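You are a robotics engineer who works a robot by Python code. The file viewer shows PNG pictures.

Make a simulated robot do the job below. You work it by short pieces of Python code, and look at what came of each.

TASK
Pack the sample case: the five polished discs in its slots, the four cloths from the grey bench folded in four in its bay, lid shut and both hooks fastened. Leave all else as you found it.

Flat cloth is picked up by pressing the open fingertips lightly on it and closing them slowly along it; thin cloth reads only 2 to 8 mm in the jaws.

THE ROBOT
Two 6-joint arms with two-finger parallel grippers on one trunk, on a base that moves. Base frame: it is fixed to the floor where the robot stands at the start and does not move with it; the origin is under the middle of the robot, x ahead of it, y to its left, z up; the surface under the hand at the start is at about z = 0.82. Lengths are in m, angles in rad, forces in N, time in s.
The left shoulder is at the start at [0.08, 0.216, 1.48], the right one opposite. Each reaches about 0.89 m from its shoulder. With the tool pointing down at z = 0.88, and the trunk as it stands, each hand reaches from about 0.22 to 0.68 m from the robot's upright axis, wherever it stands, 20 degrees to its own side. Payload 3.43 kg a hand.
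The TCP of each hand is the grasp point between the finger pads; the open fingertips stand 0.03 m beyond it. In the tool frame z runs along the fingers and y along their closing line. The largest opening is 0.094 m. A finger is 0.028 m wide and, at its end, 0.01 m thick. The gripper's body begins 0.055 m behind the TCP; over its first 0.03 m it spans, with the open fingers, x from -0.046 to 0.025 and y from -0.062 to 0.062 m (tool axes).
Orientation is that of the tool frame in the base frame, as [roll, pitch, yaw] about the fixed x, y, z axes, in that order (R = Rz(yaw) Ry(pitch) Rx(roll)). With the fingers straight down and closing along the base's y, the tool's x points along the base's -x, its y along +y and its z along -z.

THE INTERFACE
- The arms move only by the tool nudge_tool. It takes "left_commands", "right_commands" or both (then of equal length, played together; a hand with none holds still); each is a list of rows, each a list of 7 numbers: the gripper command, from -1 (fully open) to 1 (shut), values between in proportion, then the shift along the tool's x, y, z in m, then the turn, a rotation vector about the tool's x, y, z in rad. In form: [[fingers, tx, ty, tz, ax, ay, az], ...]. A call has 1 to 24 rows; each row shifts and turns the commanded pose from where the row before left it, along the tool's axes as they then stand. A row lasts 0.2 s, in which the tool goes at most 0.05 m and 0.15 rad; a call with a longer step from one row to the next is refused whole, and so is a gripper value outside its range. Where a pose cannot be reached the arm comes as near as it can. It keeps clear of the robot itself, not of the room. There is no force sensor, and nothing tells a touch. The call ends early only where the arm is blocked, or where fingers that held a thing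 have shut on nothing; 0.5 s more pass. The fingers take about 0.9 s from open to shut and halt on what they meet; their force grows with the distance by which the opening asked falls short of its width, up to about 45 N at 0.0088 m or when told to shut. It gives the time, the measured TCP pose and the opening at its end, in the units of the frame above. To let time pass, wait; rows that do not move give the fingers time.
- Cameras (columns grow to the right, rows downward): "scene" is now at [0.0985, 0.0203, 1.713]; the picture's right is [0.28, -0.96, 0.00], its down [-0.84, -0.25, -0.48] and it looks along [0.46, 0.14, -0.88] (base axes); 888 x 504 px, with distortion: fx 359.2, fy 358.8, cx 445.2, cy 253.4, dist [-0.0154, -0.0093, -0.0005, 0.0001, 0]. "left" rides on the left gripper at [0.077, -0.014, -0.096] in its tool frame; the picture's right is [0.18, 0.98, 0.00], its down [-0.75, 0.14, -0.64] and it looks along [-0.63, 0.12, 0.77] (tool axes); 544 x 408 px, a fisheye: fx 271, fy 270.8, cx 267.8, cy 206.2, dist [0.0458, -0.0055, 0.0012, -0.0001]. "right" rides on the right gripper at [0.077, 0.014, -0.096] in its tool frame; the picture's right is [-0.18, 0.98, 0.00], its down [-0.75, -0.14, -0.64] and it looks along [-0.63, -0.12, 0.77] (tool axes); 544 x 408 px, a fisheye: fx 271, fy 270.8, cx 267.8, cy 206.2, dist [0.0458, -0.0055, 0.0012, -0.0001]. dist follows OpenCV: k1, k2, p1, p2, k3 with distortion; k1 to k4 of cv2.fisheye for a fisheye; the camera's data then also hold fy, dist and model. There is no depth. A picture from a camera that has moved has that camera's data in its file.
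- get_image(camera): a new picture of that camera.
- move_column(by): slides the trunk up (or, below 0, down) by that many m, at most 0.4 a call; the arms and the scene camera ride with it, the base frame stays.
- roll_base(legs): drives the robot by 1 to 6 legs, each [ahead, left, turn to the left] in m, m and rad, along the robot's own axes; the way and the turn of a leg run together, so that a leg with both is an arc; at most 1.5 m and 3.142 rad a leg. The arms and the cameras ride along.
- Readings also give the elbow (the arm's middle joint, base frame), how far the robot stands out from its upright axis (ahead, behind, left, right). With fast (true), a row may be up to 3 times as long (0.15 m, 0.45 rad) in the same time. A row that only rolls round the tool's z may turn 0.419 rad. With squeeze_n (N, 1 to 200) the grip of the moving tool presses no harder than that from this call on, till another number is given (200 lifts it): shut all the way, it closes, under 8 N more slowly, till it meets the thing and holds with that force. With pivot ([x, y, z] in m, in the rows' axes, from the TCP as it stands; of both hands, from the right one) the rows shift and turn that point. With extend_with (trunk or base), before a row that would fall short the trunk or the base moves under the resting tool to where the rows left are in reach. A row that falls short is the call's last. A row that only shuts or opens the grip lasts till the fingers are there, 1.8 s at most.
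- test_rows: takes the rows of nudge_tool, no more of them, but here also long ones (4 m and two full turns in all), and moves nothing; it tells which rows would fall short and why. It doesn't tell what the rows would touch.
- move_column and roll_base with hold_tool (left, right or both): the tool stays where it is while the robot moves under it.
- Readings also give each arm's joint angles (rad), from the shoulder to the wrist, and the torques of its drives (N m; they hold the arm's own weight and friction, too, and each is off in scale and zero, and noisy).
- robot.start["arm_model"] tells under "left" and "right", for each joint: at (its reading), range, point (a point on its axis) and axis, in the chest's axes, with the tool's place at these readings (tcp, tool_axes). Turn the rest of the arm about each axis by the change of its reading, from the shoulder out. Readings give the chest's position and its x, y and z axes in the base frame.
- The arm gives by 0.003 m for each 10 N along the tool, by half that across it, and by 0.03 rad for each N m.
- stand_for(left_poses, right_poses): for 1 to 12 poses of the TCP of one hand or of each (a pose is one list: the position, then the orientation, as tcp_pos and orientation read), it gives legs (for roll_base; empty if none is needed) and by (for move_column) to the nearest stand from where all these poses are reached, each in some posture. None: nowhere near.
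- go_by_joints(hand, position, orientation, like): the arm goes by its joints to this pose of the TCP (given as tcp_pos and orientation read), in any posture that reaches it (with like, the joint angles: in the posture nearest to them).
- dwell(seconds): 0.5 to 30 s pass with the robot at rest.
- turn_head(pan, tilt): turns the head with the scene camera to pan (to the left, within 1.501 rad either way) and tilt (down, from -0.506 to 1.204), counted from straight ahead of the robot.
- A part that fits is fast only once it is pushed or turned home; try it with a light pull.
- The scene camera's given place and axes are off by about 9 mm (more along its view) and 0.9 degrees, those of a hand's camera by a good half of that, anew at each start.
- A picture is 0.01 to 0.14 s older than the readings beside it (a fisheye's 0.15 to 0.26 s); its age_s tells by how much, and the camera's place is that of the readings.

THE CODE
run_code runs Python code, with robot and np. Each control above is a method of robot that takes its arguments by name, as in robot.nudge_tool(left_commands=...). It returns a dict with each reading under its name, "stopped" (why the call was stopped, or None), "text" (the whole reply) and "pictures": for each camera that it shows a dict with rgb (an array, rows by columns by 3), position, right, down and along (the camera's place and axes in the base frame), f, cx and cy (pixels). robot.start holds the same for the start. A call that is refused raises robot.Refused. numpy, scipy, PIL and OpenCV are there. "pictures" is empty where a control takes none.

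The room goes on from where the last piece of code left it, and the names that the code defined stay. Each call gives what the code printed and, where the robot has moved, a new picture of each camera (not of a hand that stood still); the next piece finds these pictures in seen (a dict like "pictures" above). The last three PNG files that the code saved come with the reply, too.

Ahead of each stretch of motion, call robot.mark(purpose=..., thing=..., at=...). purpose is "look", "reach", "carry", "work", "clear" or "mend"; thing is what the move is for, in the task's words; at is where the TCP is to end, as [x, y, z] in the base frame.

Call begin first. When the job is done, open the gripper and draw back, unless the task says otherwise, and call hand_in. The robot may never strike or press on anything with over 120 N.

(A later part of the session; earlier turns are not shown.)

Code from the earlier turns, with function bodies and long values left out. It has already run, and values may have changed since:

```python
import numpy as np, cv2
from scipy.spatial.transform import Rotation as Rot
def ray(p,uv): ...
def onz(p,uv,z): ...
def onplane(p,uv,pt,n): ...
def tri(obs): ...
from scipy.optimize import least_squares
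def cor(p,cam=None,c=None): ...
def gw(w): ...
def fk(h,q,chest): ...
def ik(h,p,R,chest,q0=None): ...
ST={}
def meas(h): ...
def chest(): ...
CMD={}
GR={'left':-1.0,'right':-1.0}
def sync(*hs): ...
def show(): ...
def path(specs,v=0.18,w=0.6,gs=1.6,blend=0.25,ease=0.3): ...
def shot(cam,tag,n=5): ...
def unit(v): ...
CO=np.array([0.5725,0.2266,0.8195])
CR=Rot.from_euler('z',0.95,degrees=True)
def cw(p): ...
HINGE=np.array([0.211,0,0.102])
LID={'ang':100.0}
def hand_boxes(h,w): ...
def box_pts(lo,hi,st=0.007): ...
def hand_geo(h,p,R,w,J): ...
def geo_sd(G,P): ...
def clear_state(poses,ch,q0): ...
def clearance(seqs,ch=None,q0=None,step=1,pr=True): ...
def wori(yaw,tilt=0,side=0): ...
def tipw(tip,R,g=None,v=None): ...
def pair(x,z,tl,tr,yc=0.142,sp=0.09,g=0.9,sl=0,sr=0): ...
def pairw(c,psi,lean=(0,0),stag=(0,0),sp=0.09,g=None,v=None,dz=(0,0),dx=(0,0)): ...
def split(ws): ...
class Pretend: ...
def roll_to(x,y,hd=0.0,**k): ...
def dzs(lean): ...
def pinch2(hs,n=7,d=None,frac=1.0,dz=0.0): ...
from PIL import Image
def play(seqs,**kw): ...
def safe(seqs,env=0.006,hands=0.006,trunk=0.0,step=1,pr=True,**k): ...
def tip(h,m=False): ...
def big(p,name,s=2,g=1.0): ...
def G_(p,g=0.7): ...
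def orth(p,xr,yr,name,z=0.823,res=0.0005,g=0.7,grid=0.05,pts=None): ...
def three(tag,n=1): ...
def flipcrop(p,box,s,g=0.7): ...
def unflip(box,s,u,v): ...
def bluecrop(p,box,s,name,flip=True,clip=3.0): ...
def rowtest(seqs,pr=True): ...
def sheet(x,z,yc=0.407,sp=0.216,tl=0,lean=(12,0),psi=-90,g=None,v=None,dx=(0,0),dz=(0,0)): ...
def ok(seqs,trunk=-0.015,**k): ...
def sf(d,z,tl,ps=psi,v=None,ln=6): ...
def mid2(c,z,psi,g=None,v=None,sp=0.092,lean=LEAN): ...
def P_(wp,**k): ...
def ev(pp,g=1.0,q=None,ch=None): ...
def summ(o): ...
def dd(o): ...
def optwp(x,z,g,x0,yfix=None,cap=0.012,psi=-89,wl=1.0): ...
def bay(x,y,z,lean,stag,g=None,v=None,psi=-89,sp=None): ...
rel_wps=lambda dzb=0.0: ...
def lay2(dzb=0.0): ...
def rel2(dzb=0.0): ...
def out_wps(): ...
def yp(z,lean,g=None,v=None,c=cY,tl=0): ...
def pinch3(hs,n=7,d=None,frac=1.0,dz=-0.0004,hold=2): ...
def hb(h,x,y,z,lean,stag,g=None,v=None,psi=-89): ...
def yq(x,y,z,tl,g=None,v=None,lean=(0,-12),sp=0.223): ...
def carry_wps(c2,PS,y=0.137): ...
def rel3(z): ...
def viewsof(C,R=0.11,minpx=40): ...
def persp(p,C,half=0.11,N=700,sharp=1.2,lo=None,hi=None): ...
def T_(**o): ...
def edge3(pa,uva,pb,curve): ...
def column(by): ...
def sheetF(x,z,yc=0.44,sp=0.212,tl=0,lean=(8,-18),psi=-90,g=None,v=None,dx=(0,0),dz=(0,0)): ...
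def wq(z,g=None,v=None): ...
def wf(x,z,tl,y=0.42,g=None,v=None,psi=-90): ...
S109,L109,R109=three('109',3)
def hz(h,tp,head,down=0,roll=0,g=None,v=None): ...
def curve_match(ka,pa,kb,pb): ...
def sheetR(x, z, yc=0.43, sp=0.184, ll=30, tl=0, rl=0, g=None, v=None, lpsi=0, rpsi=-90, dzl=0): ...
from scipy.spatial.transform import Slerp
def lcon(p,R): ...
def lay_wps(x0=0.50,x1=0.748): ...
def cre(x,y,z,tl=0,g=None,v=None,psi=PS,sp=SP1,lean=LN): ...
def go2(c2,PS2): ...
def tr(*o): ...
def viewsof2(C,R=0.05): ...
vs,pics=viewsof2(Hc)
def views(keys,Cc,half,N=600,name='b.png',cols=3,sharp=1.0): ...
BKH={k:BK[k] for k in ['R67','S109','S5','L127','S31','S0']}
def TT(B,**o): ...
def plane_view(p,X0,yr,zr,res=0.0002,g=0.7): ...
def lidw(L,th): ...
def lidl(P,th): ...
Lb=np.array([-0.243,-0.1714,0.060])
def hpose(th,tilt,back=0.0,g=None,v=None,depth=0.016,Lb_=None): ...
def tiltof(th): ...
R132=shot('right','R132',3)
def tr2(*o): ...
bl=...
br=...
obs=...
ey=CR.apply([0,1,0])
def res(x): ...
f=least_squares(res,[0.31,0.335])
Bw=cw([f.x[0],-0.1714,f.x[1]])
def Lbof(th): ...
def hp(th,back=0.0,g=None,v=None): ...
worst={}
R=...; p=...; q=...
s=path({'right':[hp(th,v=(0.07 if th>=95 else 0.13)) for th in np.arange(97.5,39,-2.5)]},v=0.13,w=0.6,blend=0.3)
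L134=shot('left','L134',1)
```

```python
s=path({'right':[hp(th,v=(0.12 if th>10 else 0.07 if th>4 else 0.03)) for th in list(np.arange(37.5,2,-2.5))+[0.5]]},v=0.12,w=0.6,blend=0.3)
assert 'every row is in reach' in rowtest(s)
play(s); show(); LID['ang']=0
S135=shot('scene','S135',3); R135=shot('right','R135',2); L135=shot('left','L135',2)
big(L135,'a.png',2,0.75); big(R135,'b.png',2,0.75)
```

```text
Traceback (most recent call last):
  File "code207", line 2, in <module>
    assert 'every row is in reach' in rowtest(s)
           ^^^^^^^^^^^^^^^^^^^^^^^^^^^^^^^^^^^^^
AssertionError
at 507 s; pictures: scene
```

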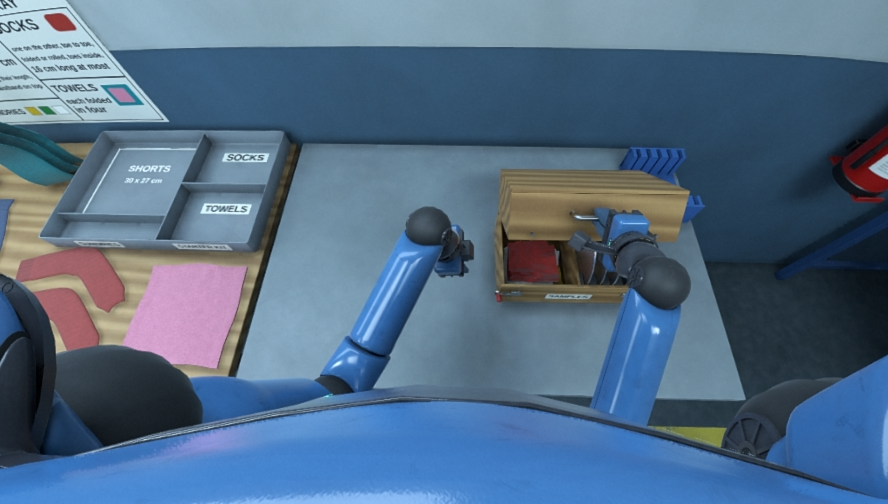

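```python
print(rowtest(s)['text'])
for te,t20 in ((62,60),(56,56),(50,53)):
    def tiltof(th): return float(np.interp(th,[0,20,40,50,100],[te,t20,56,52,14]))
    s=path({'right':[hp(th,v=(0.12 if th>10 else 0.07 if th>4 else 0.03)) for th in list(np.arange(37.5,2,-2.5))+[0.5]]},v=0.12,w=0.6,blend=0.3)
    print(te,rowtest(s)['text'][:400]); clearance(s)
```

```text
right hand would fall short: row 4, 5, 6, 7, 8, 9, 10, 11, 12 (row 4: the arm would meet the robot's body; short by 0.017 m and 0.035 rad; no clear posture reaches the last pose from here; it does with the base 0.1 m ahead and 0.0 to the left; it does with the tool turned by [-0.07, -0.192, -0.175] rad about the base axes; with extend_with the robot looks for a place from which the rows are in reach)
62 right hand would fall short: row 4, 5, 6, 7, 8, 9, 10, 11, 12 (row 4: the arm would meet the robot's body; short by 0.011 m and 0.017 rad; no clear posture reaches the last pose from here; it does with the base 0.1 m ahead and 0.0 to the left; it does with the tool turned by [-0.087, -0.192, -0.157] rad about the base axes; with extend_with the robot looks for a place from which the rows are in re
n=13 left:joint 0.357 J5@0; left:env 0.076 plug-lid@0; right:joint 0.188 J3@0; right:env 0.017 tipB-lid@0; right:trunk 0.023 fore@12; hands 0.169 l.plug-r.cam@2
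56 right hand would fall short: row 5, 6, 7, 8, 9, 10, 11, 12 (row 5: the arm would meet the robot's body; short by 0.022 m and 0.0 rad; no clear posture reaches the last pose from here; it does with the base -0.1 m ahead and 0.0 to the left; it does with the tool turned by [-0.105, -0.192, -0.157] rad about the base axes; with extend_with the robot looks for a place from which the rows are in reach)
n=13 left:joint 0.357 J5@0; left:env 0.076 plug-lid@0; right:joint 0.187 J3@0; right:env 0.017 tipB-lid@0; right:trunk 0.026 fore@12; hands 0.169 l.plug-r.cam@2
50 right hand would fall short: row 5, 6, 7, 8, 9, 10, 11, 12 (row 5: the arm would meet the robot's body; short by 0.012 m and 0.0 rad; no clear posture reaches the last pose from here; it does with the base -0.071 m ahead and 0.071 to the left; it does with the tool turned by [0.0, 0.262, 0.0] rad about the base axes; with extend_with the robot looks for a place from which the rows are in reach)
n=13 left:joint 0.357 J5@0; left:env 0.076 plug-lid@0; right:joint 0.185 J3@1; right:env 0.017 tipB-lid@0; right:trunk 0.031 fore@12; hands 0.168 r.cam-l.plug@5
at 507 s; pictures: scene
```

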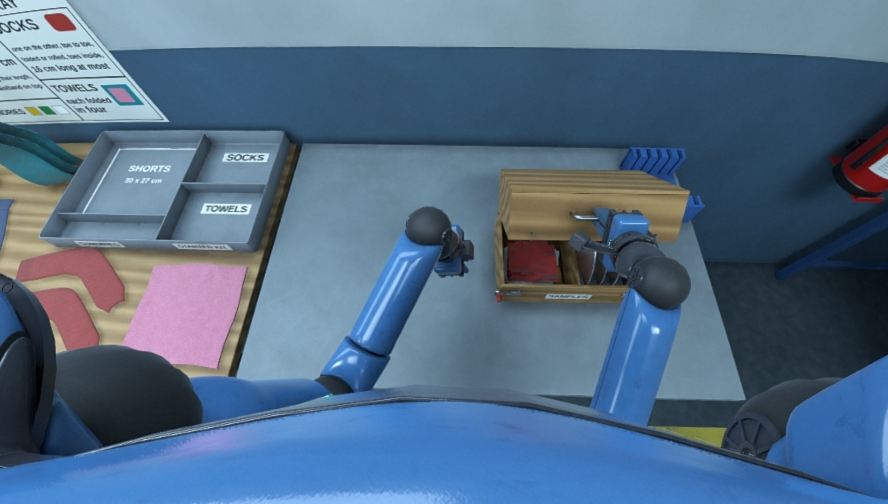

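```python
def tiltof(th): return float(np.interp(th,[0,20,40,50,100],[64,61,56,52,14]))
LEAN_END=14
def hp(th,back=0.0,g=None,v=None):
    B=lidw(Lbof(th),th); ln=float(np.interp(th,[0,24,40],[LEAN_END,LEAN_END*0.85,0]))
    R=hb('right',0,0,0,ln,tiltof(th),psi=-89.05)[1]
    return (B-R.apply([0,0,0.014+back]),R,g,v)
for LEAN_END in (8,12,16):
    s=path({'right':[hp(th,v=(0.11 if th>10 else 0.07 if th>4 else 0.03)) for th in list(np.arange(37.5,2,-2.5))+[0.5]]},v=0.12,w=0.5,blend=0.3)
    print(LEAN_END,rowtest(s)['text'][:200]); W,q=clearance(s); print(np.round(q['right'],2),np.round(fk('right',q['right'],chest())[2][3],3))
```

```text
8 every row is in reach
n=13 left:joint 0.357 J5@0; left:env 0.076 plug-lid@0; right:joint 0.187 J3@0; right:env 0.017 tipB-lid@0; right:trunk 0.020 fore@12; hands 0.154 r.cam-l.plug@4
[ 0.25 -0.65  0.    2.05  0.36 -0.3   1.11] [0.052 0.159 1.168]
12 every row is in reach
n=13 left:joint 0.357 J5@0; left:env 0.076 plug-lid@0; right:joint 0.186 J3@0; right:env 0.017 tipB-lid@0; right:trunk 0.031 fore@10; hands 0.147 r.cam-l.plug@5
[ 0.12 -0.65  0.    2.05 -0.3  -0.28  1.8 ] [0.047 0.135 1.168]
16 every row is in reach
n=13 left:joint 0.357 J5@0; left:env 0.076 plug-lid@0; right:joint 0.185 J3@0; right:env 0.017 tipB-lid@0; right:trunk 0.046 fore@2; hands 0.139 r.cam-l.plug@5
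[-0.01 -0.65  0.    2.04 -0.78 -0.38  2.31] [0.047 0.11  1.167]
at 507 s; pictures: scene
```

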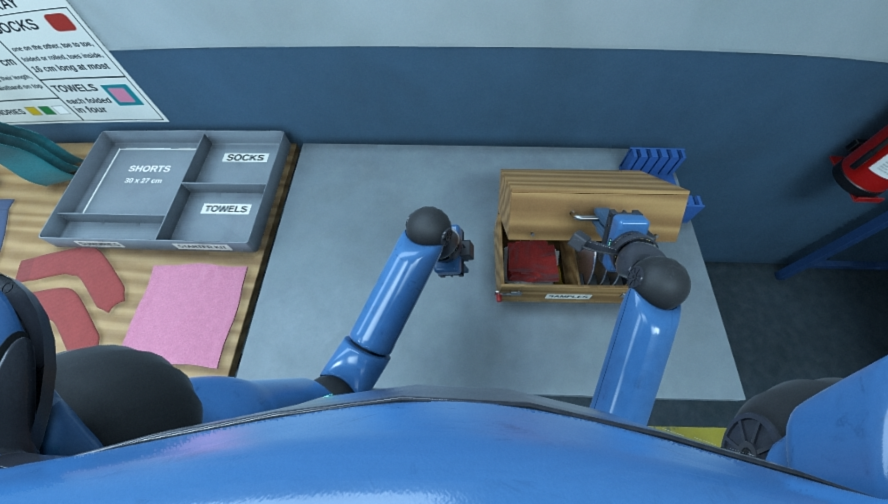

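```python
LEAN_END=12
def tiltof(th): return float(np.interp(th,[0,20,40,50,100],[60,59,56,52,14]))
wr=[hp(th,v=(0.11 if th>10 else 0.07 if th>4 else 0.03)) for th in list(np.arange(37.5,2,-2.5))+[0.5]]
s=path({'right':wr+[hp(0,0.04)]},v=0.12,w=0.5,blend=0.3); assert 'every row is in reach' in rowtest(s)
s=path({'right':wr},v=0.12,w=0.5,blend=0.3); assert 'every row is in reach' in rowtest(s)
play(s); show(); LID['ang']=0
S135=shot('scene','S135',3); R135=shot('right','R135',2); L135=shot('left','L135',2)
big(L135,'a.png',2,0.75); big(R135,'b.png',2,0.75)
```

```text
left tcp [0.5961 0.3269 0.9996] err mm [ 1.3 -0.8  1.1] rot [-0.004  0.003  0.   ] w 0.0161 q [-0.461, 0.038, 0.0, 1.89, 0.157, -1.653, -1.075] tq [0.18, 10.33, 0.35, 7.43, 0.13, 0.45, -0.06]
right tcp [0.5313 0.0575 0.9902] err mm [-0.7  0.1  0.7] rot [-0.005 -0.003  0.003] w 0.0097 q [0.11, -0.648, 0.0, 2.091, -0.248, -0.396, 1.73] tq [-0.74, -1.78, 0.57, 6.24, 0.0, 0.69, 0.41]
clock 509.8 base [0.1554, 0.3319, -0.003] chest [0.1572, 0.3269, 1.4784] stopped None
at 510 s; pictures: scene, right, a.png, b.png
```

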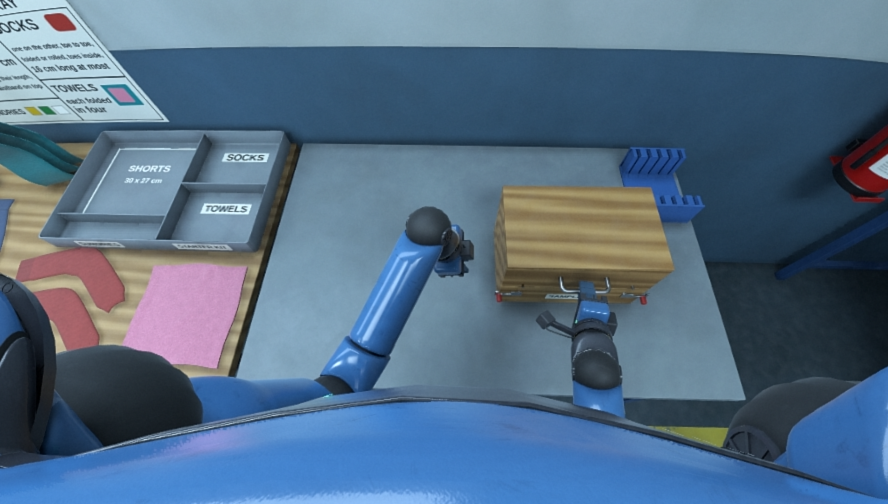

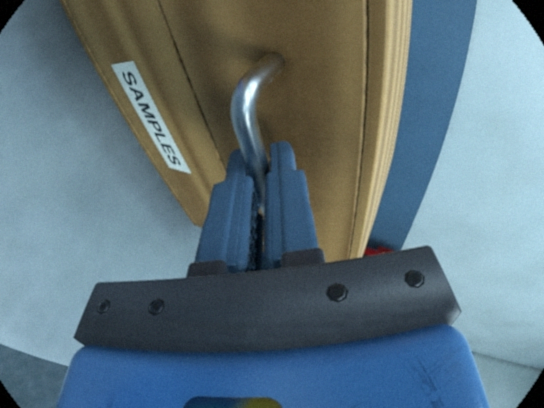

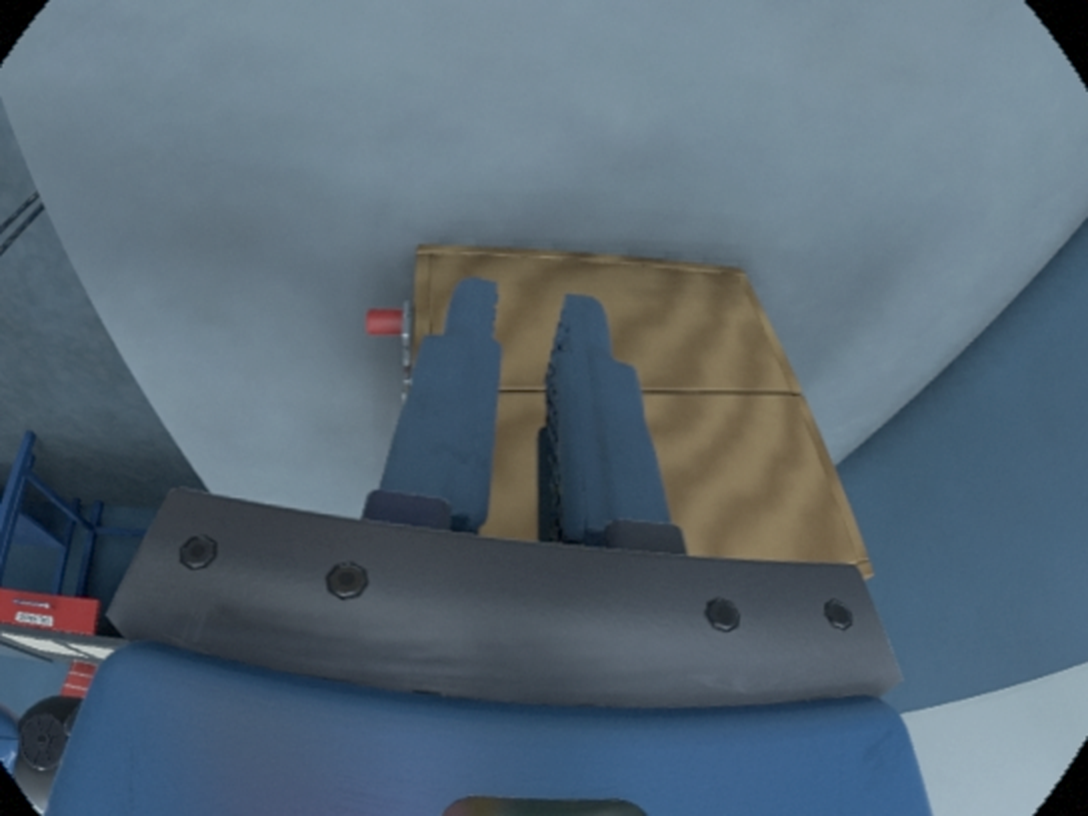

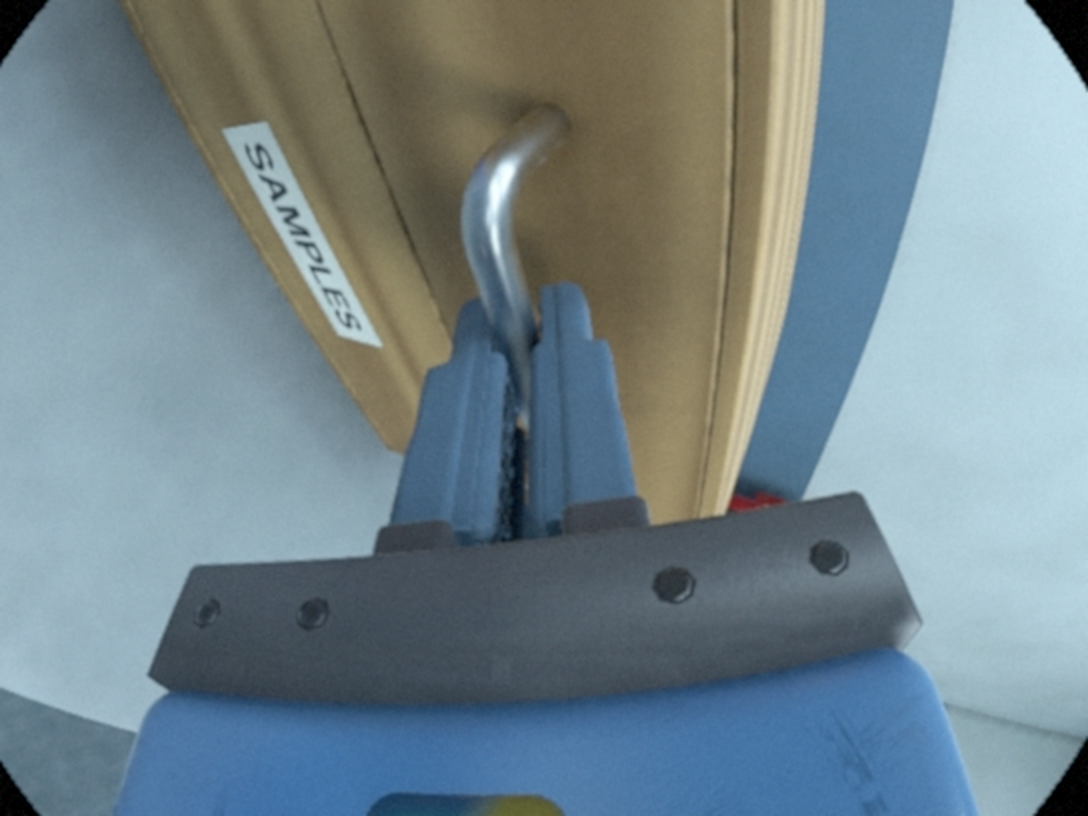

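```python
PIV={'left':np.array([-0.046,0.072]),'right':np.array([-0.297,0.072])}; KN=np.array([0.048,-0.0095])
def knob(h,al):
    a=np.radians(al); v=np.array([KN[0]*np.cos(a)-KN[1]*np.sin(a),KN[0]*np.sin(a)+KN[1]*np.cos(a)])
    return PIV[h]+v*[1 if h=='left' else -1,1]
def kp(h,al,tilt=60,back=0.0,g=None,v=None,up=0.0,off=(0,0,0)):
    y,z=knob(h,al); t=np.radians(tilt)
    P=cw(np.array([-0.0085-0.014*np.cos(t)-back,y,z+0.007-0.014*np.sin(t)+up])+off)
    return hb(h,*P,tilt,0,g,v,psi=0.95)
LID['hooks']=False; LID['handle']=True
for stand in ((0.1574,0.3274),(0.12,0.20),(0.10,0.10),(0.09,0.055)):
  print(stand)
  for al,back in ((0,0.04),(0,0),(45,0),(91,0),(91,0.04)):
    o,qs=clear_state({h:kp(h,al,60,back,g=gw(0.03))[:3] for h in CMD},[stand[0],stand[1],1.4784,0],{'left':np.array([-0.6,-0.3,0,1.9,-0.8,-0.8,1.0]),'right':np.array([0.6,-0.3,0,1.9,0.8,-0.8,-1.0])})
    print(al,back,{k:(round(float(v[0]),3),str(v[1])) for k,v in o.items() if (('ik' in k and v[0]<1) or ('joint' in k and v[0]<0.2) or ('trunk' in k and v[0]<0.04) or ('env' in k and v[0]<0.03) or ('table' in k and v[0]<0.02) or (k=='hands' and v[0]<0.03))},
      [(np.round(qs[h],2).tolist(),np.round(fk(h,qs[h],[stand[0],stand[1],1.4784,0])[2][3]-[stand[0],stand[1],0],2).tolist()) for h in CMD])
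```

```text
(0.1574, 0.3274)
0 0.04 {'left:trunk': (0.01, 'fore')} [([-1.34, -0.01, 0.0, 1.31, -1.1, -1.25, 1.71], [0.09, 0.18, 1.12]), ([1.23, -0.23, 0.0, 1.52, 1.11, -1.16, -1.67], [0.06, -0.17, 1.12])]
0 0 {'left:env': (0.009, 'tipB-front'), 'left:trunk': (0.031, 'fore'), 'right:env': (0.009, 'tipA-slots')} [([-1.22, 0.02, 0.0, 1.28, -1.11, -1.15, 1.66], [0.09, 0.17, 1.12]), ([1.09, -0.19, 0.0, 1.49, 1.12, -1.04, -1.59], [0.06, -0.19, 1.12])]
45 0 {'left:env': (0.009, 'tipB-lid'), 'left:trunk': (0.03, 'fore'), 'right:env': (0.009, 'tipA-lid')} [([-1.23, 0.0, 0.0, 1.42, -1.07, -1.21, 1.54], [0.09, 0.18, 1.12]), ([1.08, -0.24, 0.0, 1.65, 1.06, -1.08, -1.47], [0.06, -0.17, 1.12])]
91 0 {'left:env': (0.008, 'tipA-lid'), 'left:trunk': (0.025, 'fore'), 'right:env': (0.008, 'tipA-lid'), 'right:trunk': (0.032, 'fore')} [([-1.25, 0.07, 0.0, 1.4, -1.05, -1.26, 1.51], [0.1, 0.16, 1.12]), ([1.01, -0.33, 0.0, 1.79, 1.03, -1.05, -1.38], [0.04, -0.15, 1.12])]
91 0.04 {'left:trunk': (0.005, 'fore'), 'right:trunk': (0.013, 'fore'), 'hands': (0.029, 'r.upper-l.fore')} [([-1.36, 0.05, 0.0, 1.43, -1.05, -1.36, 1.55], [0.09, 0.16, 1.12]), ([1.18, -0.38, 0.0, 1.82, 1.05, -1.18, -1.49], [0.04, -0.12, 1.13])]
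(0.12, 0.2)
0 0.04 {'right:trunk': (0.014, 'fore')} [([-1.03, -0.3, 0.0, 1.58, -1.13, -0.98, 1.58], [0.04, 0.28, 1.12]), ([0.73, -0.45, 0.0, 1.68, 1.16, -0.7, -1.49], [-0.01, -0.13, 1.14])]
0 0 {'left:env': (0.009, 'tipB-front'), 'right:env': (0.009, 'tipA-slots')} [([-0.89, -0.24, 0.0, 1.53, -1.12, -0.86, 1.5], [0.05, 0.25, 1.12]), ([0.59, -0.38, 0.0, 1.63, 1.09, -0.59, -1.35], [-0.0, -0.16, 1.13])]
45 0 {'left:env': (0.009, 'tipB-lid'), 'right:env': (0.009, 'tipA-lid'), 'right:trunk': (0.038, 'fore')} [([-0.91, -0.26, 0.0, 1.67, -1.04, -0.94, 1.37], [0.04, 0.26, 1.12]), ([0.56, -0.42, 0.0, 1.79, 0.95, -0.62, -1.16], [-0.02, -0.15, 1.13])]
91 0 {'left:env': (0.008, 'tipA-lid'), 'right:env': (0.008, 'tipA-lid')} [([-0.98, -0.2, 0.0, 1.69, -1.01, -1.03, 1.34], [0.06, 0.25, 1.12]), ([0.4, -0.48, 0.0, 1.89, 0.76, -0.53, -0.91], [-0.04, -0.16, 1.14])]
91 0.04 {'right:trunk': (0.03, 'fore')} [([-1.11, -0.25, 0.0, 1.73, -1.04, -1.14, 1.42], [0.06, 0.27, 1.12]), ([0.52, -0.58, 0.0, 1.94, 0.92, -0.59, -1.12], [-0.06, -0.13, 1.15])]
(0.1, 0.1)
0 0.04 {} [([-0.6, -0.45, 0.0, 1.68, -1.14, -0.58, 1.4], [-0.02, 0.29, 1.14]), ([0.05, -0.51, 0.0, 1.71, 0.36, -0.17, -0.38], [-0.06, -0.21, 1.14])]
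0 0 {'left:env': (0.009, 'tipB-front'), 'right:env': (0.009, 'tipA-slots')} [([-0.48, -0.37, 0.0, 1.62, -1.04, -0.5, 1.25], [-0.0, 0.26, 1.13]), ([0.03, -0.41, 0.0, 1.65, 0.22, -0.2, -0.24], [-0.03, -0.21, 1.13])]
45 0 {'left:env': (0.009, 'tipB-lid'), 'right:env': (0.009, 'tipA-lid')} [([-0.51, -0.39, 0.0, 1.77, -0.9, -0.59, 1.1], [-0.01, 0.27, 1.13]), ([-0.01, -0.45, 0.0, 1.8, 0.03, -0.31, -0.03], [-0.04, -0.22, 1.14])]
91 0 {'left:env': (0.008, 'tipA-lid'), 'right:env': (0.008, 'tipA-lid')} [([-0.64, -0.36, 0.0, 1.81, -0.91, -0.74, 1.12], [0.0, 0.27, 1.13]), ([-0.18, -0.46, 0.0, 1.87, -0.37, -0.4, 0.43], [-0.04, -0.24, 1.14])]
91 0.04 {} [([-0.77, -0.44, 0.0, 1.87, -0.99, -0.83, 1.26], [-0.01, 0.3, 1.14]), ([-0.23, -0.56, 0.0, 1.93, -0.52, -0.38, 0.6], [-0.08, -0.25, 1.15])]
(0.09, 0.055)
0 0.04 {} [([-0.31, -0.48, 0.0, 1.69, -0.99, -0.34, 1.13], [-0.05, 0.26, 1.14]), ([-0.25, -0.47, 0.0, 1.69, -0.84, -0.27, 0.94], [-0.05, -0.25, 1.14])]
0 0 {'left:env': (0.009, 'tipB-front'), 'right:env': (0.009, 'tipA-slots')} [([-0.24, -0.38, 0.0, 1.64, -0.8, -0.31, 0.91], [-0.02, 0.24, 1.13]), ([-0.2, -0.37, 0.0, 1.63, -0.64, -0.27, 0.72], [-0.02, -0.24, 1.13])]
45 0 {'left:env': (0.009, 'tipB-lid'), 'right:env': (0.009, 'tipA-lid')} [([-0.28, -0.41, 0.0, 1.78, -0.67, -0.42, 0.78], [-0.03, 0.25, 1.13]), ([-0.24, -0.41, 0.0, 1.77, -0.54, -0.38, 0.62], [-0.03, -0.24, 1.13])]
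91 0 {'left:env': (0.008, 'tipA-lid'), 'right:env': (0.008, 'tipA-lid')} [([-0.43, -0.4, 0.0, 1.84, -0.76, -0.58, 0.91], [-0.02, 0.26, 1.13]), ([-0.39, -0.4, 0.0, 1.84, -0.68, -0.53, 0.81], [-0.02, -0.26, 1.13])]
91 0.04 {} [([-0.54, -0.49, 0.0, 1.9, -0.89, -0.63, 1.08], [-0.04, 0.29, 1.14]), ([-0.48, -0.49, 0.0, 1.9, -0.82, -0.56, 0.98], [-0.04, -0.28, 1.14])]
at 510 s; pictures: none, as the robot has not moved
```

```python
for stand in ((0.067,0.3274),(0.067,0.25)):
  print(stand)
  for al,back in ((0,0.04),(0,0),(45,0),(91,0),(91,0.06)):
    o,qs=clear_state({h:kp(h,al,60,back,g=gw(0.03))[:3] for h in CMD},[stand[0],stand[1],1.4784,0],{'left':np.array([-0.6,-0.3,0,1.9,-0.8,-0.8,1.0]),'right':np.array([0.6,-0.3,0,1.9,0.8,-0.8,-1.0])})
    print(al,back,{k:(round(float(v[0]),3),str(v[1])) for k,v in o.items() if (('ik' in k and v[0]<1) or ('joint' in k and v[0]<0.2) or ('trunk' in k and v[0]<0.06) or ('table' in k and v[0]<0.03) or (k=='hands' and v[0]<0.06))},
      [(np.round(qs[h],2).tolist(),np.round(fk(h,qs[h],[stand[0],stand[1],1.4784,0])[2][3]-[stand[0],stand[1],0],2).tolist()) for h in CMD])
p,R=CMD['right']
s=path({'right':[(p-[0,0,0.001],R,gw(0.022),0.004),(p-R.apply([0,0,0.032]),R,gw(0.024),0.07)]},v=0.07,blend=0.2); print(len(s['right']),rowtest(s)['text'])
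```

```text
(0.067, 0.3274)
0 0.04 {'left:trunk': (0.053, 'fore')} [([-1.09, 0.08, 0.0, 1.2, -1.13, -1.03, 1.61], [0.11, 0.16, 1.12]), ([0.94, -0.12, 0.0, 1.42, 1.11, -0.91, -1.51], [0.08, -0.21, 1.11])]
0 0 {} [([-0.99, 0.14, 0.0, 1.12, -1.14, -0.94, 1.58], [0.13, 0.14, 1.13]), ([0.83, -0.05, 0.0, 1.35, 1.1, -0.82, -1.45], [0.09, -0.23, 1.11])]
45 0 {} [([-1.0, 0.12, 0.0, 1.28, -1.06, -1.01, 1.45], [0.12, 0.15, 1.12]), ([0.82, -0.1, 0.0, 1.52, 1.0, -0.86, -1.3], [0.08, -0.22, 1.11])]
91 0 {'left:trunk': (0.056, 'fore')} [([-1.05, 0.18, 0.0, 1.26, -1.04, -1.07, 1.42], [0.13, 0.13, 1.13]), ([0.74, -0.17, 0.0, 1.66, 0.93, -0.84, -1.17], [0.06, -0.2, 1.12])]
91 0.06 {'left:trunk': (0.038, 'fore'), 'right:trunk': (0.051, 'fore')} [([-1.18, 0.11, 0.0, 1.36, -1.05, -1.19, 1.47], [0.11, 0.15, 1.12]), ([0.91, -0.28, 0.0, 1.75, 1.0, -0.97, -1.31], [0.04, -0.16, 1.12])]
(0.067, 0.25)
0 0.04 {'right:trunk': (0.06, 'fore')} [([-0.97, -0.11, 0.0, 1.41, -1.11, -0.93, 1.52], [0.08, 0.22, 1.11]), ([0.74, -0.27, 0.0, 1.55, 1.1, -0.73, -1.41], [0.03, -0.17, 1.12])]
0 0 {} [([-0.86, -0.04, 0.0, 1.34, -1.11, -0.84, 1.47], [0.09, 0.2, 1.11]), ([0.63, -0.19, 0.0, 1.49, 1.06, -0.65, -1.32], [0.05, -0.2, 1.12])]
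45 0 {} [([-0.88, -0.06, 0.0, 1.48, -1.02, -0.91, 1.34], [0.09, 0.2, 1.11]), ([0.61, -0.24, 0.0, 1.65, 0.92, -0.69, -1.14], [0.04, -0.19, 1.12])]
91 0 {} [([-0.93, -0.0, 0.0, 1.49, -1.0, -0.99, 1.31], [0.1, 0.19, 1.12]), ([0.5, -0.3, 0.0, 1.76, 0.8, -0.65, -0.96], [0.02, -0.18, 1.12])]
91 0.06 {'left:trunk': (0.053, 'fore'), 'right:trunk': (0.027, 'fore')} [([-1.09, -0.09, 0.0, 1.58, -1.03, -1.13, 1.4], [0.08, 0.21, 1.11]), ([0.66, -0.43, 0.0, 1.86, 0.94, -0.74, -1.17], [-0.01, -0.14, 1.13])]
5 every row is in reach
at 510 s; pictures: scene
```

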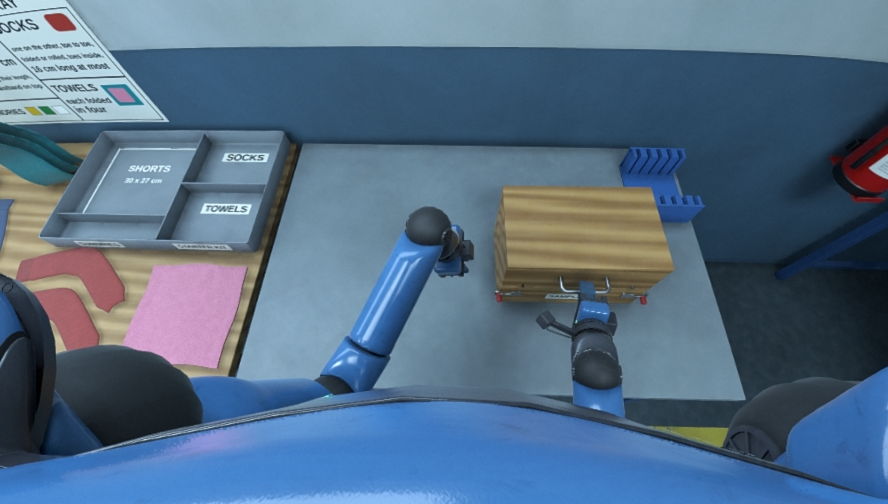

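```python
robot.mark(purpose='clear',thing='lid handle',at=[float(a) for a in s['right'][-1][0]])
play(s); show()
R136=shot('right','R136',2)
robot.mark(purpose='reach',thing='hooks',at=[float(a) for a in kp('right',0)[0]])
r=roll_to(0.092,0.075,0.0,hold_tool='left'); sync(); show()
S137=shot('scene','S137',5); R137=shot('right','R137',2); L137=shot('left','L137',2)
big(R136,'a.png',2,0.75)
```

```text
left tcp [0.5962 0.3269 0.9994] err mm [ 1.4 -0.8  0.9] rot [-0.004  0.003  0.   ] w 0.0161 q [-0.461, 0.038, 0.0, 1.89, 0.157, -1.653, -1.075] tq [0.19, 10.37, 0.08, 7.66, 0.13, 0.4, -0.05]
right tcp [0.5042 0.0633 1.0054] err mm [-0.5 -0.3  0.3] rot [ 0.006 -0.002  0.001] w 0.0238 q [0.089, -0.737, 0.0, 2.173, -0.291, -0.394, 1.791] tq [0.11, -2.94, 0.74, 6.39, -0.05, 1.02, 0.13]
clock 511.3 base [0.1554, 0.3319, -0.003] chest [0.1574, 0.3268, 1.4784] stopped None
left tcp [0.5981 0.3311 0.999 ] err mm [0. 0. 0.] rot [0. 0. 0.] w 0.0161 q [0.243, 0.138, 0.0, 1.766, 0.304, -1.787, -1.728] tq [0.22, 12.45, 0.16, 7.46, 0.29, 0.23, -0.03]
right tcp [ 0.4412 -0.1878  1.0057] err mm [0. 0. 0.] rot [0. 0. 0.] w 0.0238 q [0.082, -0.738, 0.0, 2.173, -0.305, -0.394, 1.806] tq [-0.48, -3.09, 0.42, 6.27, -0.22, 0.96, 0.17]
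clock 517.1 base [0.0967, 0.0773, -0.003] chest [0.0946, 0.0755, 1.4784] stopped None
at 517 s; pictures: scene, right, left, a.png
```

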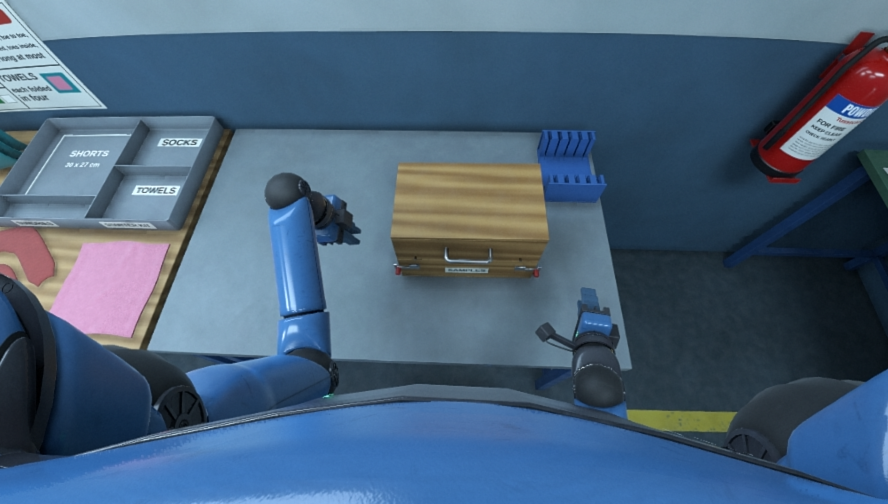

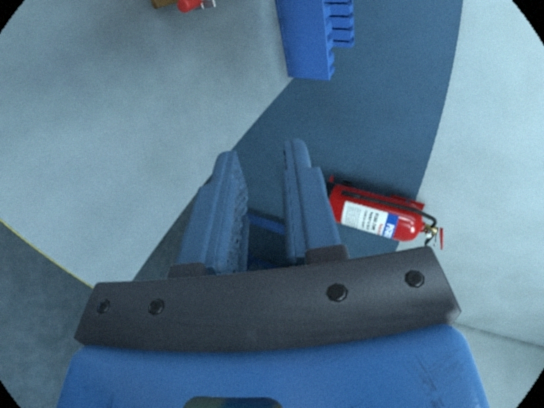

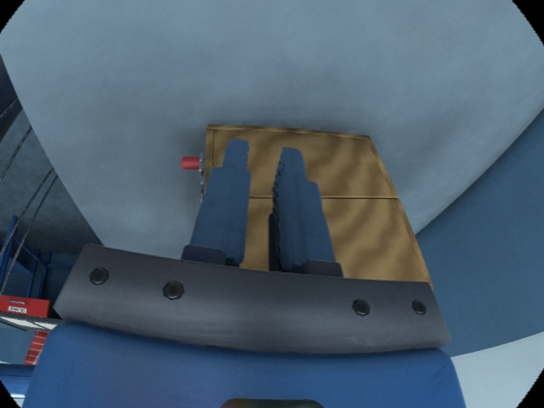

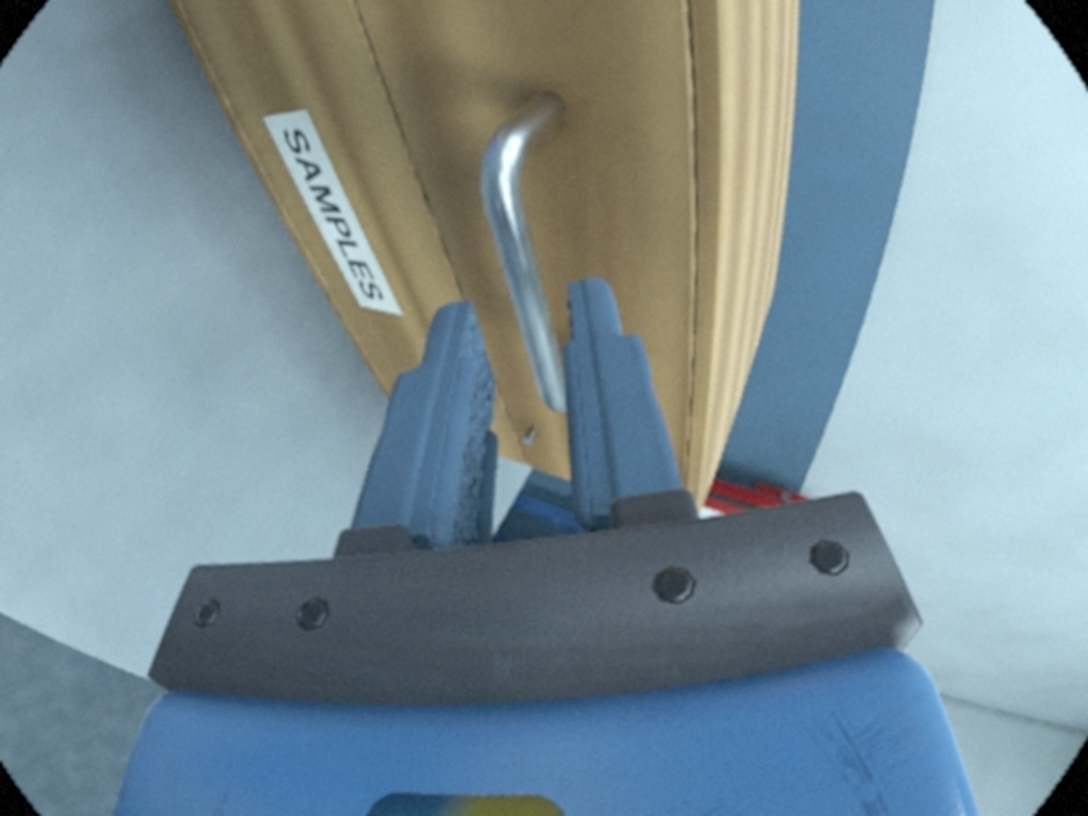

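```python
TL=56
LID['hooks']=True
fl=kp('left',0,TL,0.035,g=gw(0.032),up=0.012,v=0.08); fr=kp('right',0,TL,0.035,g=gw(0.032),up=0.012,v=0.08)
def between(h,f,t,tp,g=None):
    R=Slerp([0,1],Rot.concatenate([CMD[h][1],f[1]]))(t); return tipw(tp,R,g)
wl=[between('left',fl,0.35,(0.555,0.315,0.965),gw(0.022)),between('left',fl,0.75,(0.515,0.265,0.925),gw(0.032)),fl]
wr=[between('right',fr,0.35,(0.49,-0.175,0.965),gw(0.026)),between('right',fr,0.75,(0.51,-0.14,0.925),gw(0.032)),fr]
s=path({'left':wl,'right':wr},v=0.15,w=0.68,blend=0.4); assert ok(s)
q={h:np.array(ST[h+'_joint angles']) for h in CMD}
for h in CMD:
    o=[]
    for a in s[h]:
        q[h]=ik(h,a[0],a[1],chest(),q[h])[0]; o.append(q[h][4:])
    print(h,np.round(np.array(o).T,2))
```

```text
n=15 left:joint 0.236 J5@0; left:env 0.017 tipB-hookL@14; left:trunk 0.057 fore@9; right:joint 0.401 J3@0; right:env 0.017 tipA-hookR@14; right:trunk 0.023 fore@0; hands 0.247 l.body-r.body@14
left [[ 0.32  0.35  0.39  0.43  0.46  0.48  0.49  0.49  0.46  0.4   0.24 -0.05 -0.44 -0.71 -0.79]
 [-1.77 -1.73 -1.66 -1.59 -1.5  -1.38 -1.24 -1.08 -0.92 -0.74 -0.59 -0.48 -0.45 -0.49 -0.51]
 [-1.7  -1.64 -1.55 -1.47 -1.39 -1.3  -1.2  -1.09 -0.95 -0.76 -0.47 -0.05  0.49  0.85  0.97]]
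right [[-0.29 -0.27 -0.23 -0.19 -0.14 -0.13 -0.14 -0.15 -0.16 -0.17 -0.19 -0.21 -0.22 -0.24 -0.25]
 [-0.39 -0.37 -0.35 -0.34 -0.33 -0.32 -0.32 -0.32 -0.32 -0.32 -0.32 -0.33 -0.33 -0.33 -0.34]
 [ 1.76  1.65  1.49  1.32  1.15  1.02  0.91  0.81  0.71  0.61  0.52  0.44  0.36  0.31  0.29]]
at 517 s; pictures: scene
```

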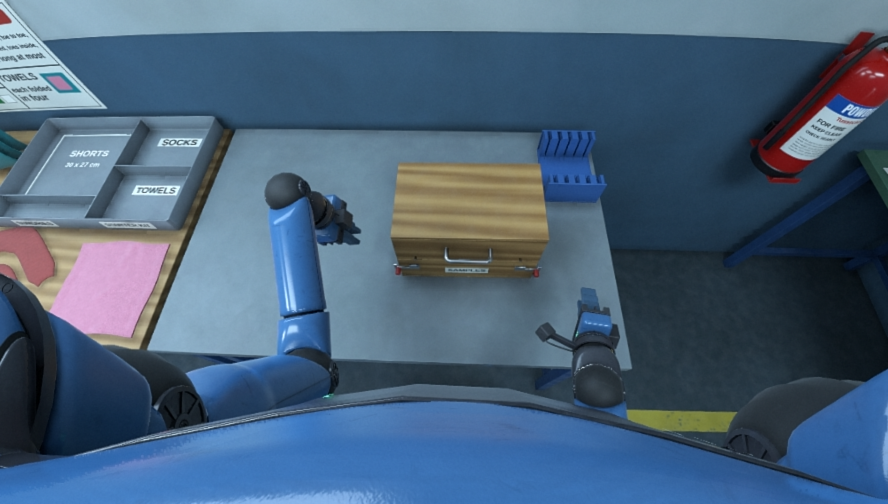

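```python
wl[1]=wl[1][:3]+(0.1,); wl[2]=wl[2][:3]+(0.05,)
s=path({'left':wl,'right':wr},v=0.15,w=0.65,blend=0.4); assert ok(s)
play(s); show()
S138=shot('scene','S138',3); R138=shot('right','R138',4); L138=shot('left','L138',4)
big(L138,'a.png',2,0.75); big(R138,'b.png',2,0.75)
Image.fromarray(np.hstack([plane_view(L138,-0.006,(-0.08,0.03),(0.04,0.14),0.00015),plane_view(R138,-0.006,(-0.373,-0.263),(0.04,0.14),0.00015)])).save('c.png')
```

```text
n=18 left:joint 0.235 J5@0; left:env 0.017 tipB-hookL@17; left:trunk 0.057 fore@9; right:joint 0.401 J3@0; right:env 0.017 tipA-hookR@17; right:trunk 0.023 fore@0; hands 0.247 l.body-r.body@17
left tcp [0.4965 0.2264 0.9063] err mm [ 0.2 -0.9  0.1] rot [ 0.004 -0.002 -0.001] w 0.031 q [-0.415, -0.473, 0.0, 1.782, -0.798, -0.515, 0.979] tq [0.36, 0.19, 0.18, 7.85, -0.31, 0.59, -0.1]
right tcp [ 0.5022 -0.1202  0.9057] err mm [ 0.2 -0.6 -0.5] rot [0.    0.005 0.003] w 0.0307 q [-0.115, -0.485, 0.0, 1.789, -0.229, -0.34, 0.267] tq [-0.38, 0.25, 0.79, 5.63, -0.01, 0.81, 0.09]
clock 521.0 base [0.0967, 0.0773, -0.003] chest [0.0948, 0.0751, 1.4784] stopped None
at 521 s; pictures: scene, right, left, a.png, b.png, c.png
```

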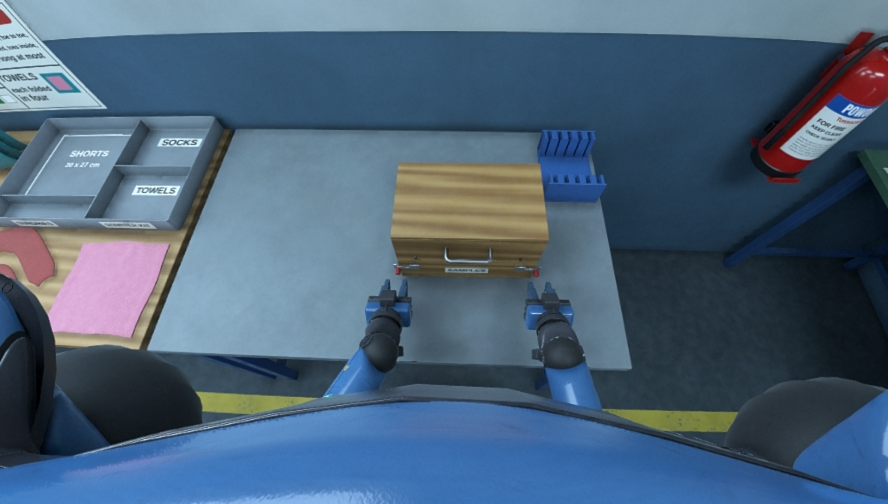

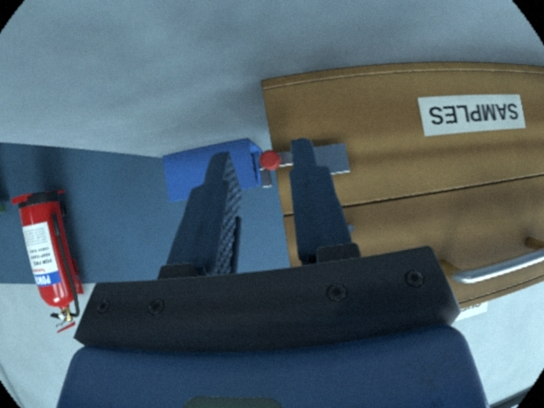

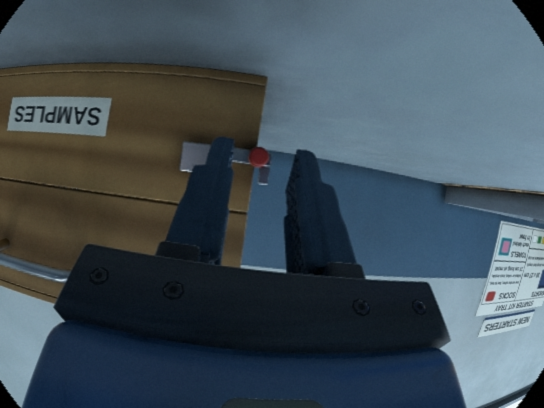

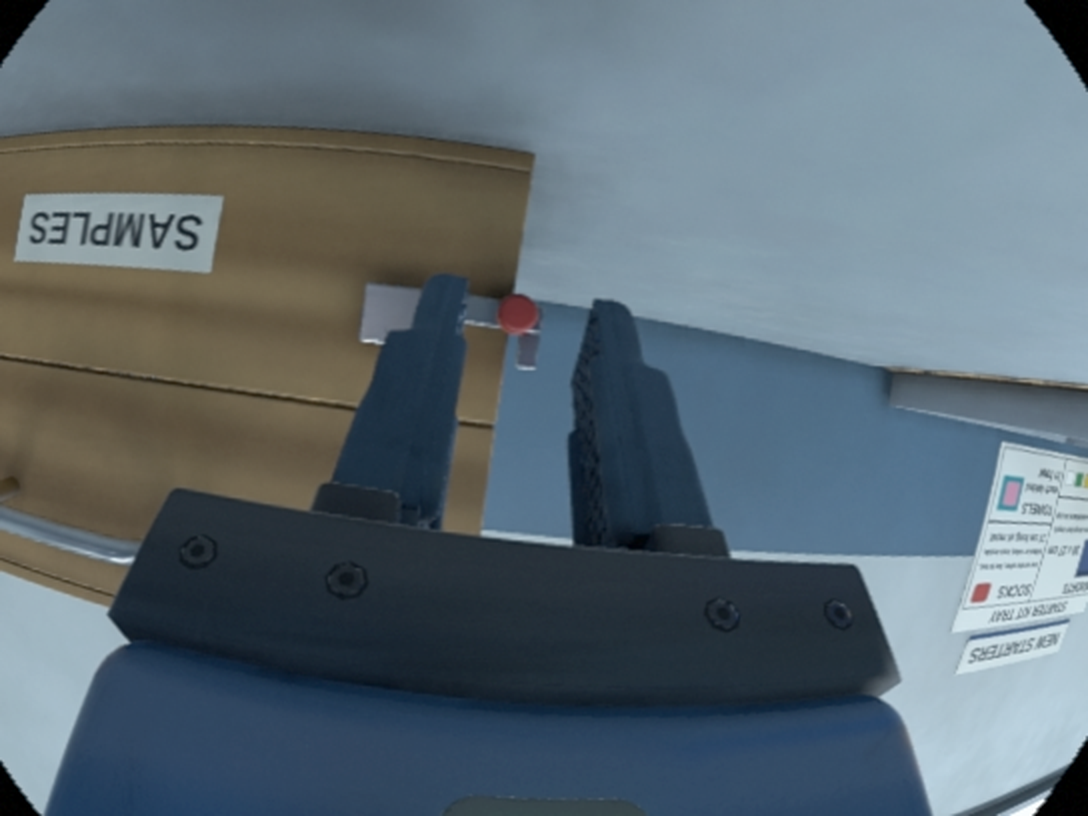

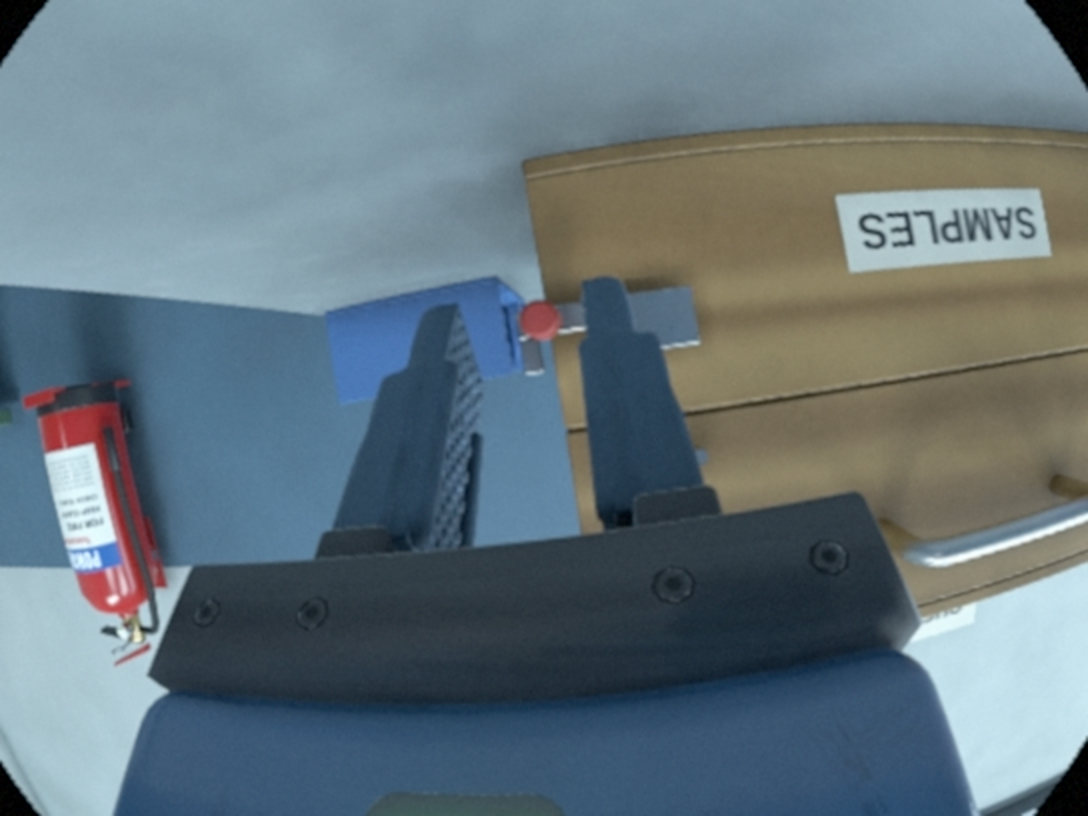

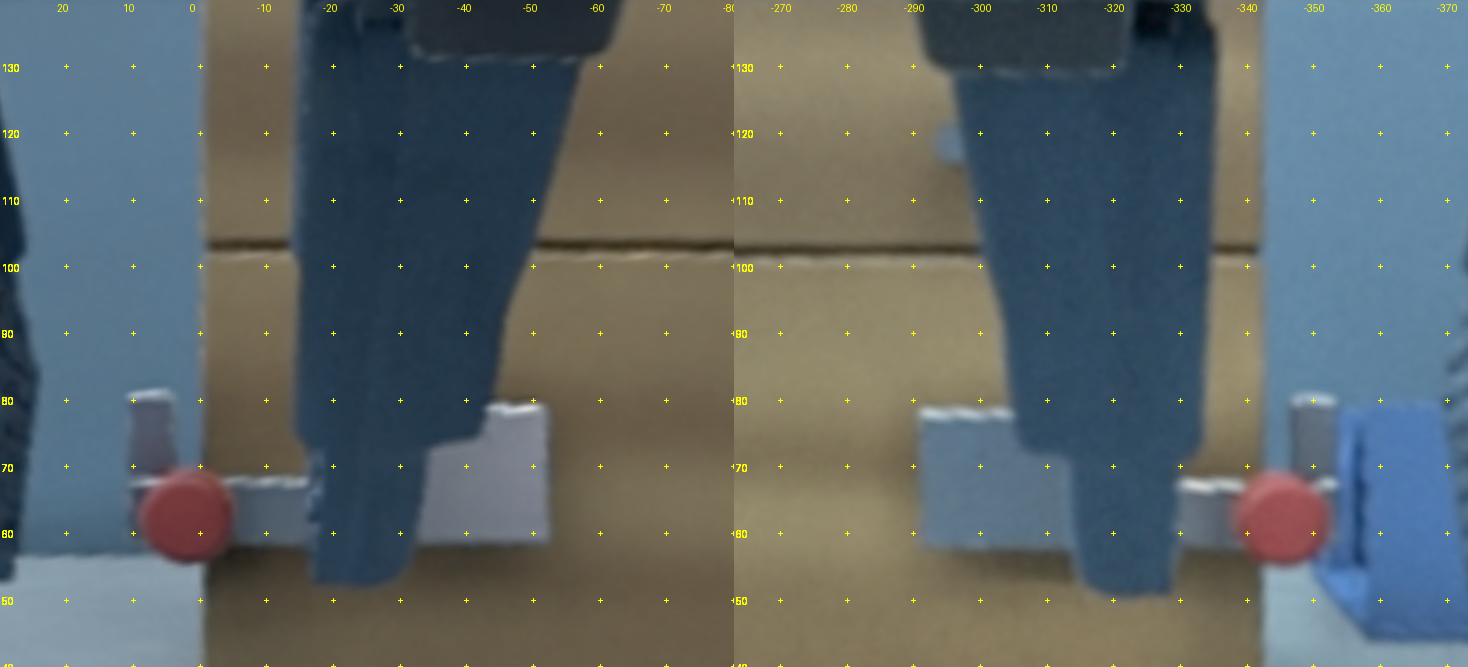

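```python
def oncase(p,uv,X0): return CR.inv().apply(onplane(cor(p),[uv],cw([X0,0,0]),CR.apply([1,0,0]))[0]-CO)
kl=oncase(L138,(517/2-.25,313/2-.25),-0.0225); kr=oncase(R138,(540/2-.25,320/2-.25),-0.0225); print(kl,kr)
for p,uv in ((L138,(533/2-.25,154/2-.25)),(R138,(524/2-.25,161/2-.25))): print('bottom corner',oncase(p,uv,0.0), CR.inv().apply(onz(cor(p),[uv],0.8195)[0]-CO))
print('pin',oncase(R138,(700/2-.25,457/2-.25),-0.009))
PIV={'left':np.array([-0.0465,0.0732]),'right':np.array([-0.297,0.0728])}
print(kl[1:]-PIV['left'],kr[1:]-PIV['right'])
KN=np.array([0.047,-0.0102])
LID['hooks']=False
sw=[[kp(h,a,TL,g=gw(0.024)) for h in ('left','right')] for a in (0,0,15,30,45,60,75,92)]
s=P_(sw+[[kp(h,92,TL,0.07,up=0.03,g=gw(0.05)) for h in ('left','right')]],v=0.05,blend=0.2); print(ok(s))
```

```text
[-0.0225  0.001   0.0636] [-0.0225 -0.3436  0.0634]
bottom corner [ 0.     -0.0008  0.0015] [ 0.0038 -0.0006  0.    ]
bottom corner [-0.     -0.3419  0.0013] [ 0.0034 -0.3421  0.    ]
pin [-0.009  -0.2963  0.118 ]
[ 0.0475 -0.0096] [-0.0466 -0.0094]
n=21 left:joint 0.498 J3@20; left:env 0.008 tipA-lid@10; right:joint 0.469 J3@20; right:env 0.008 tipA-lid@7; hands 0.168 l.body-r.body@17
True
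at 521 s; pictures: scene
```

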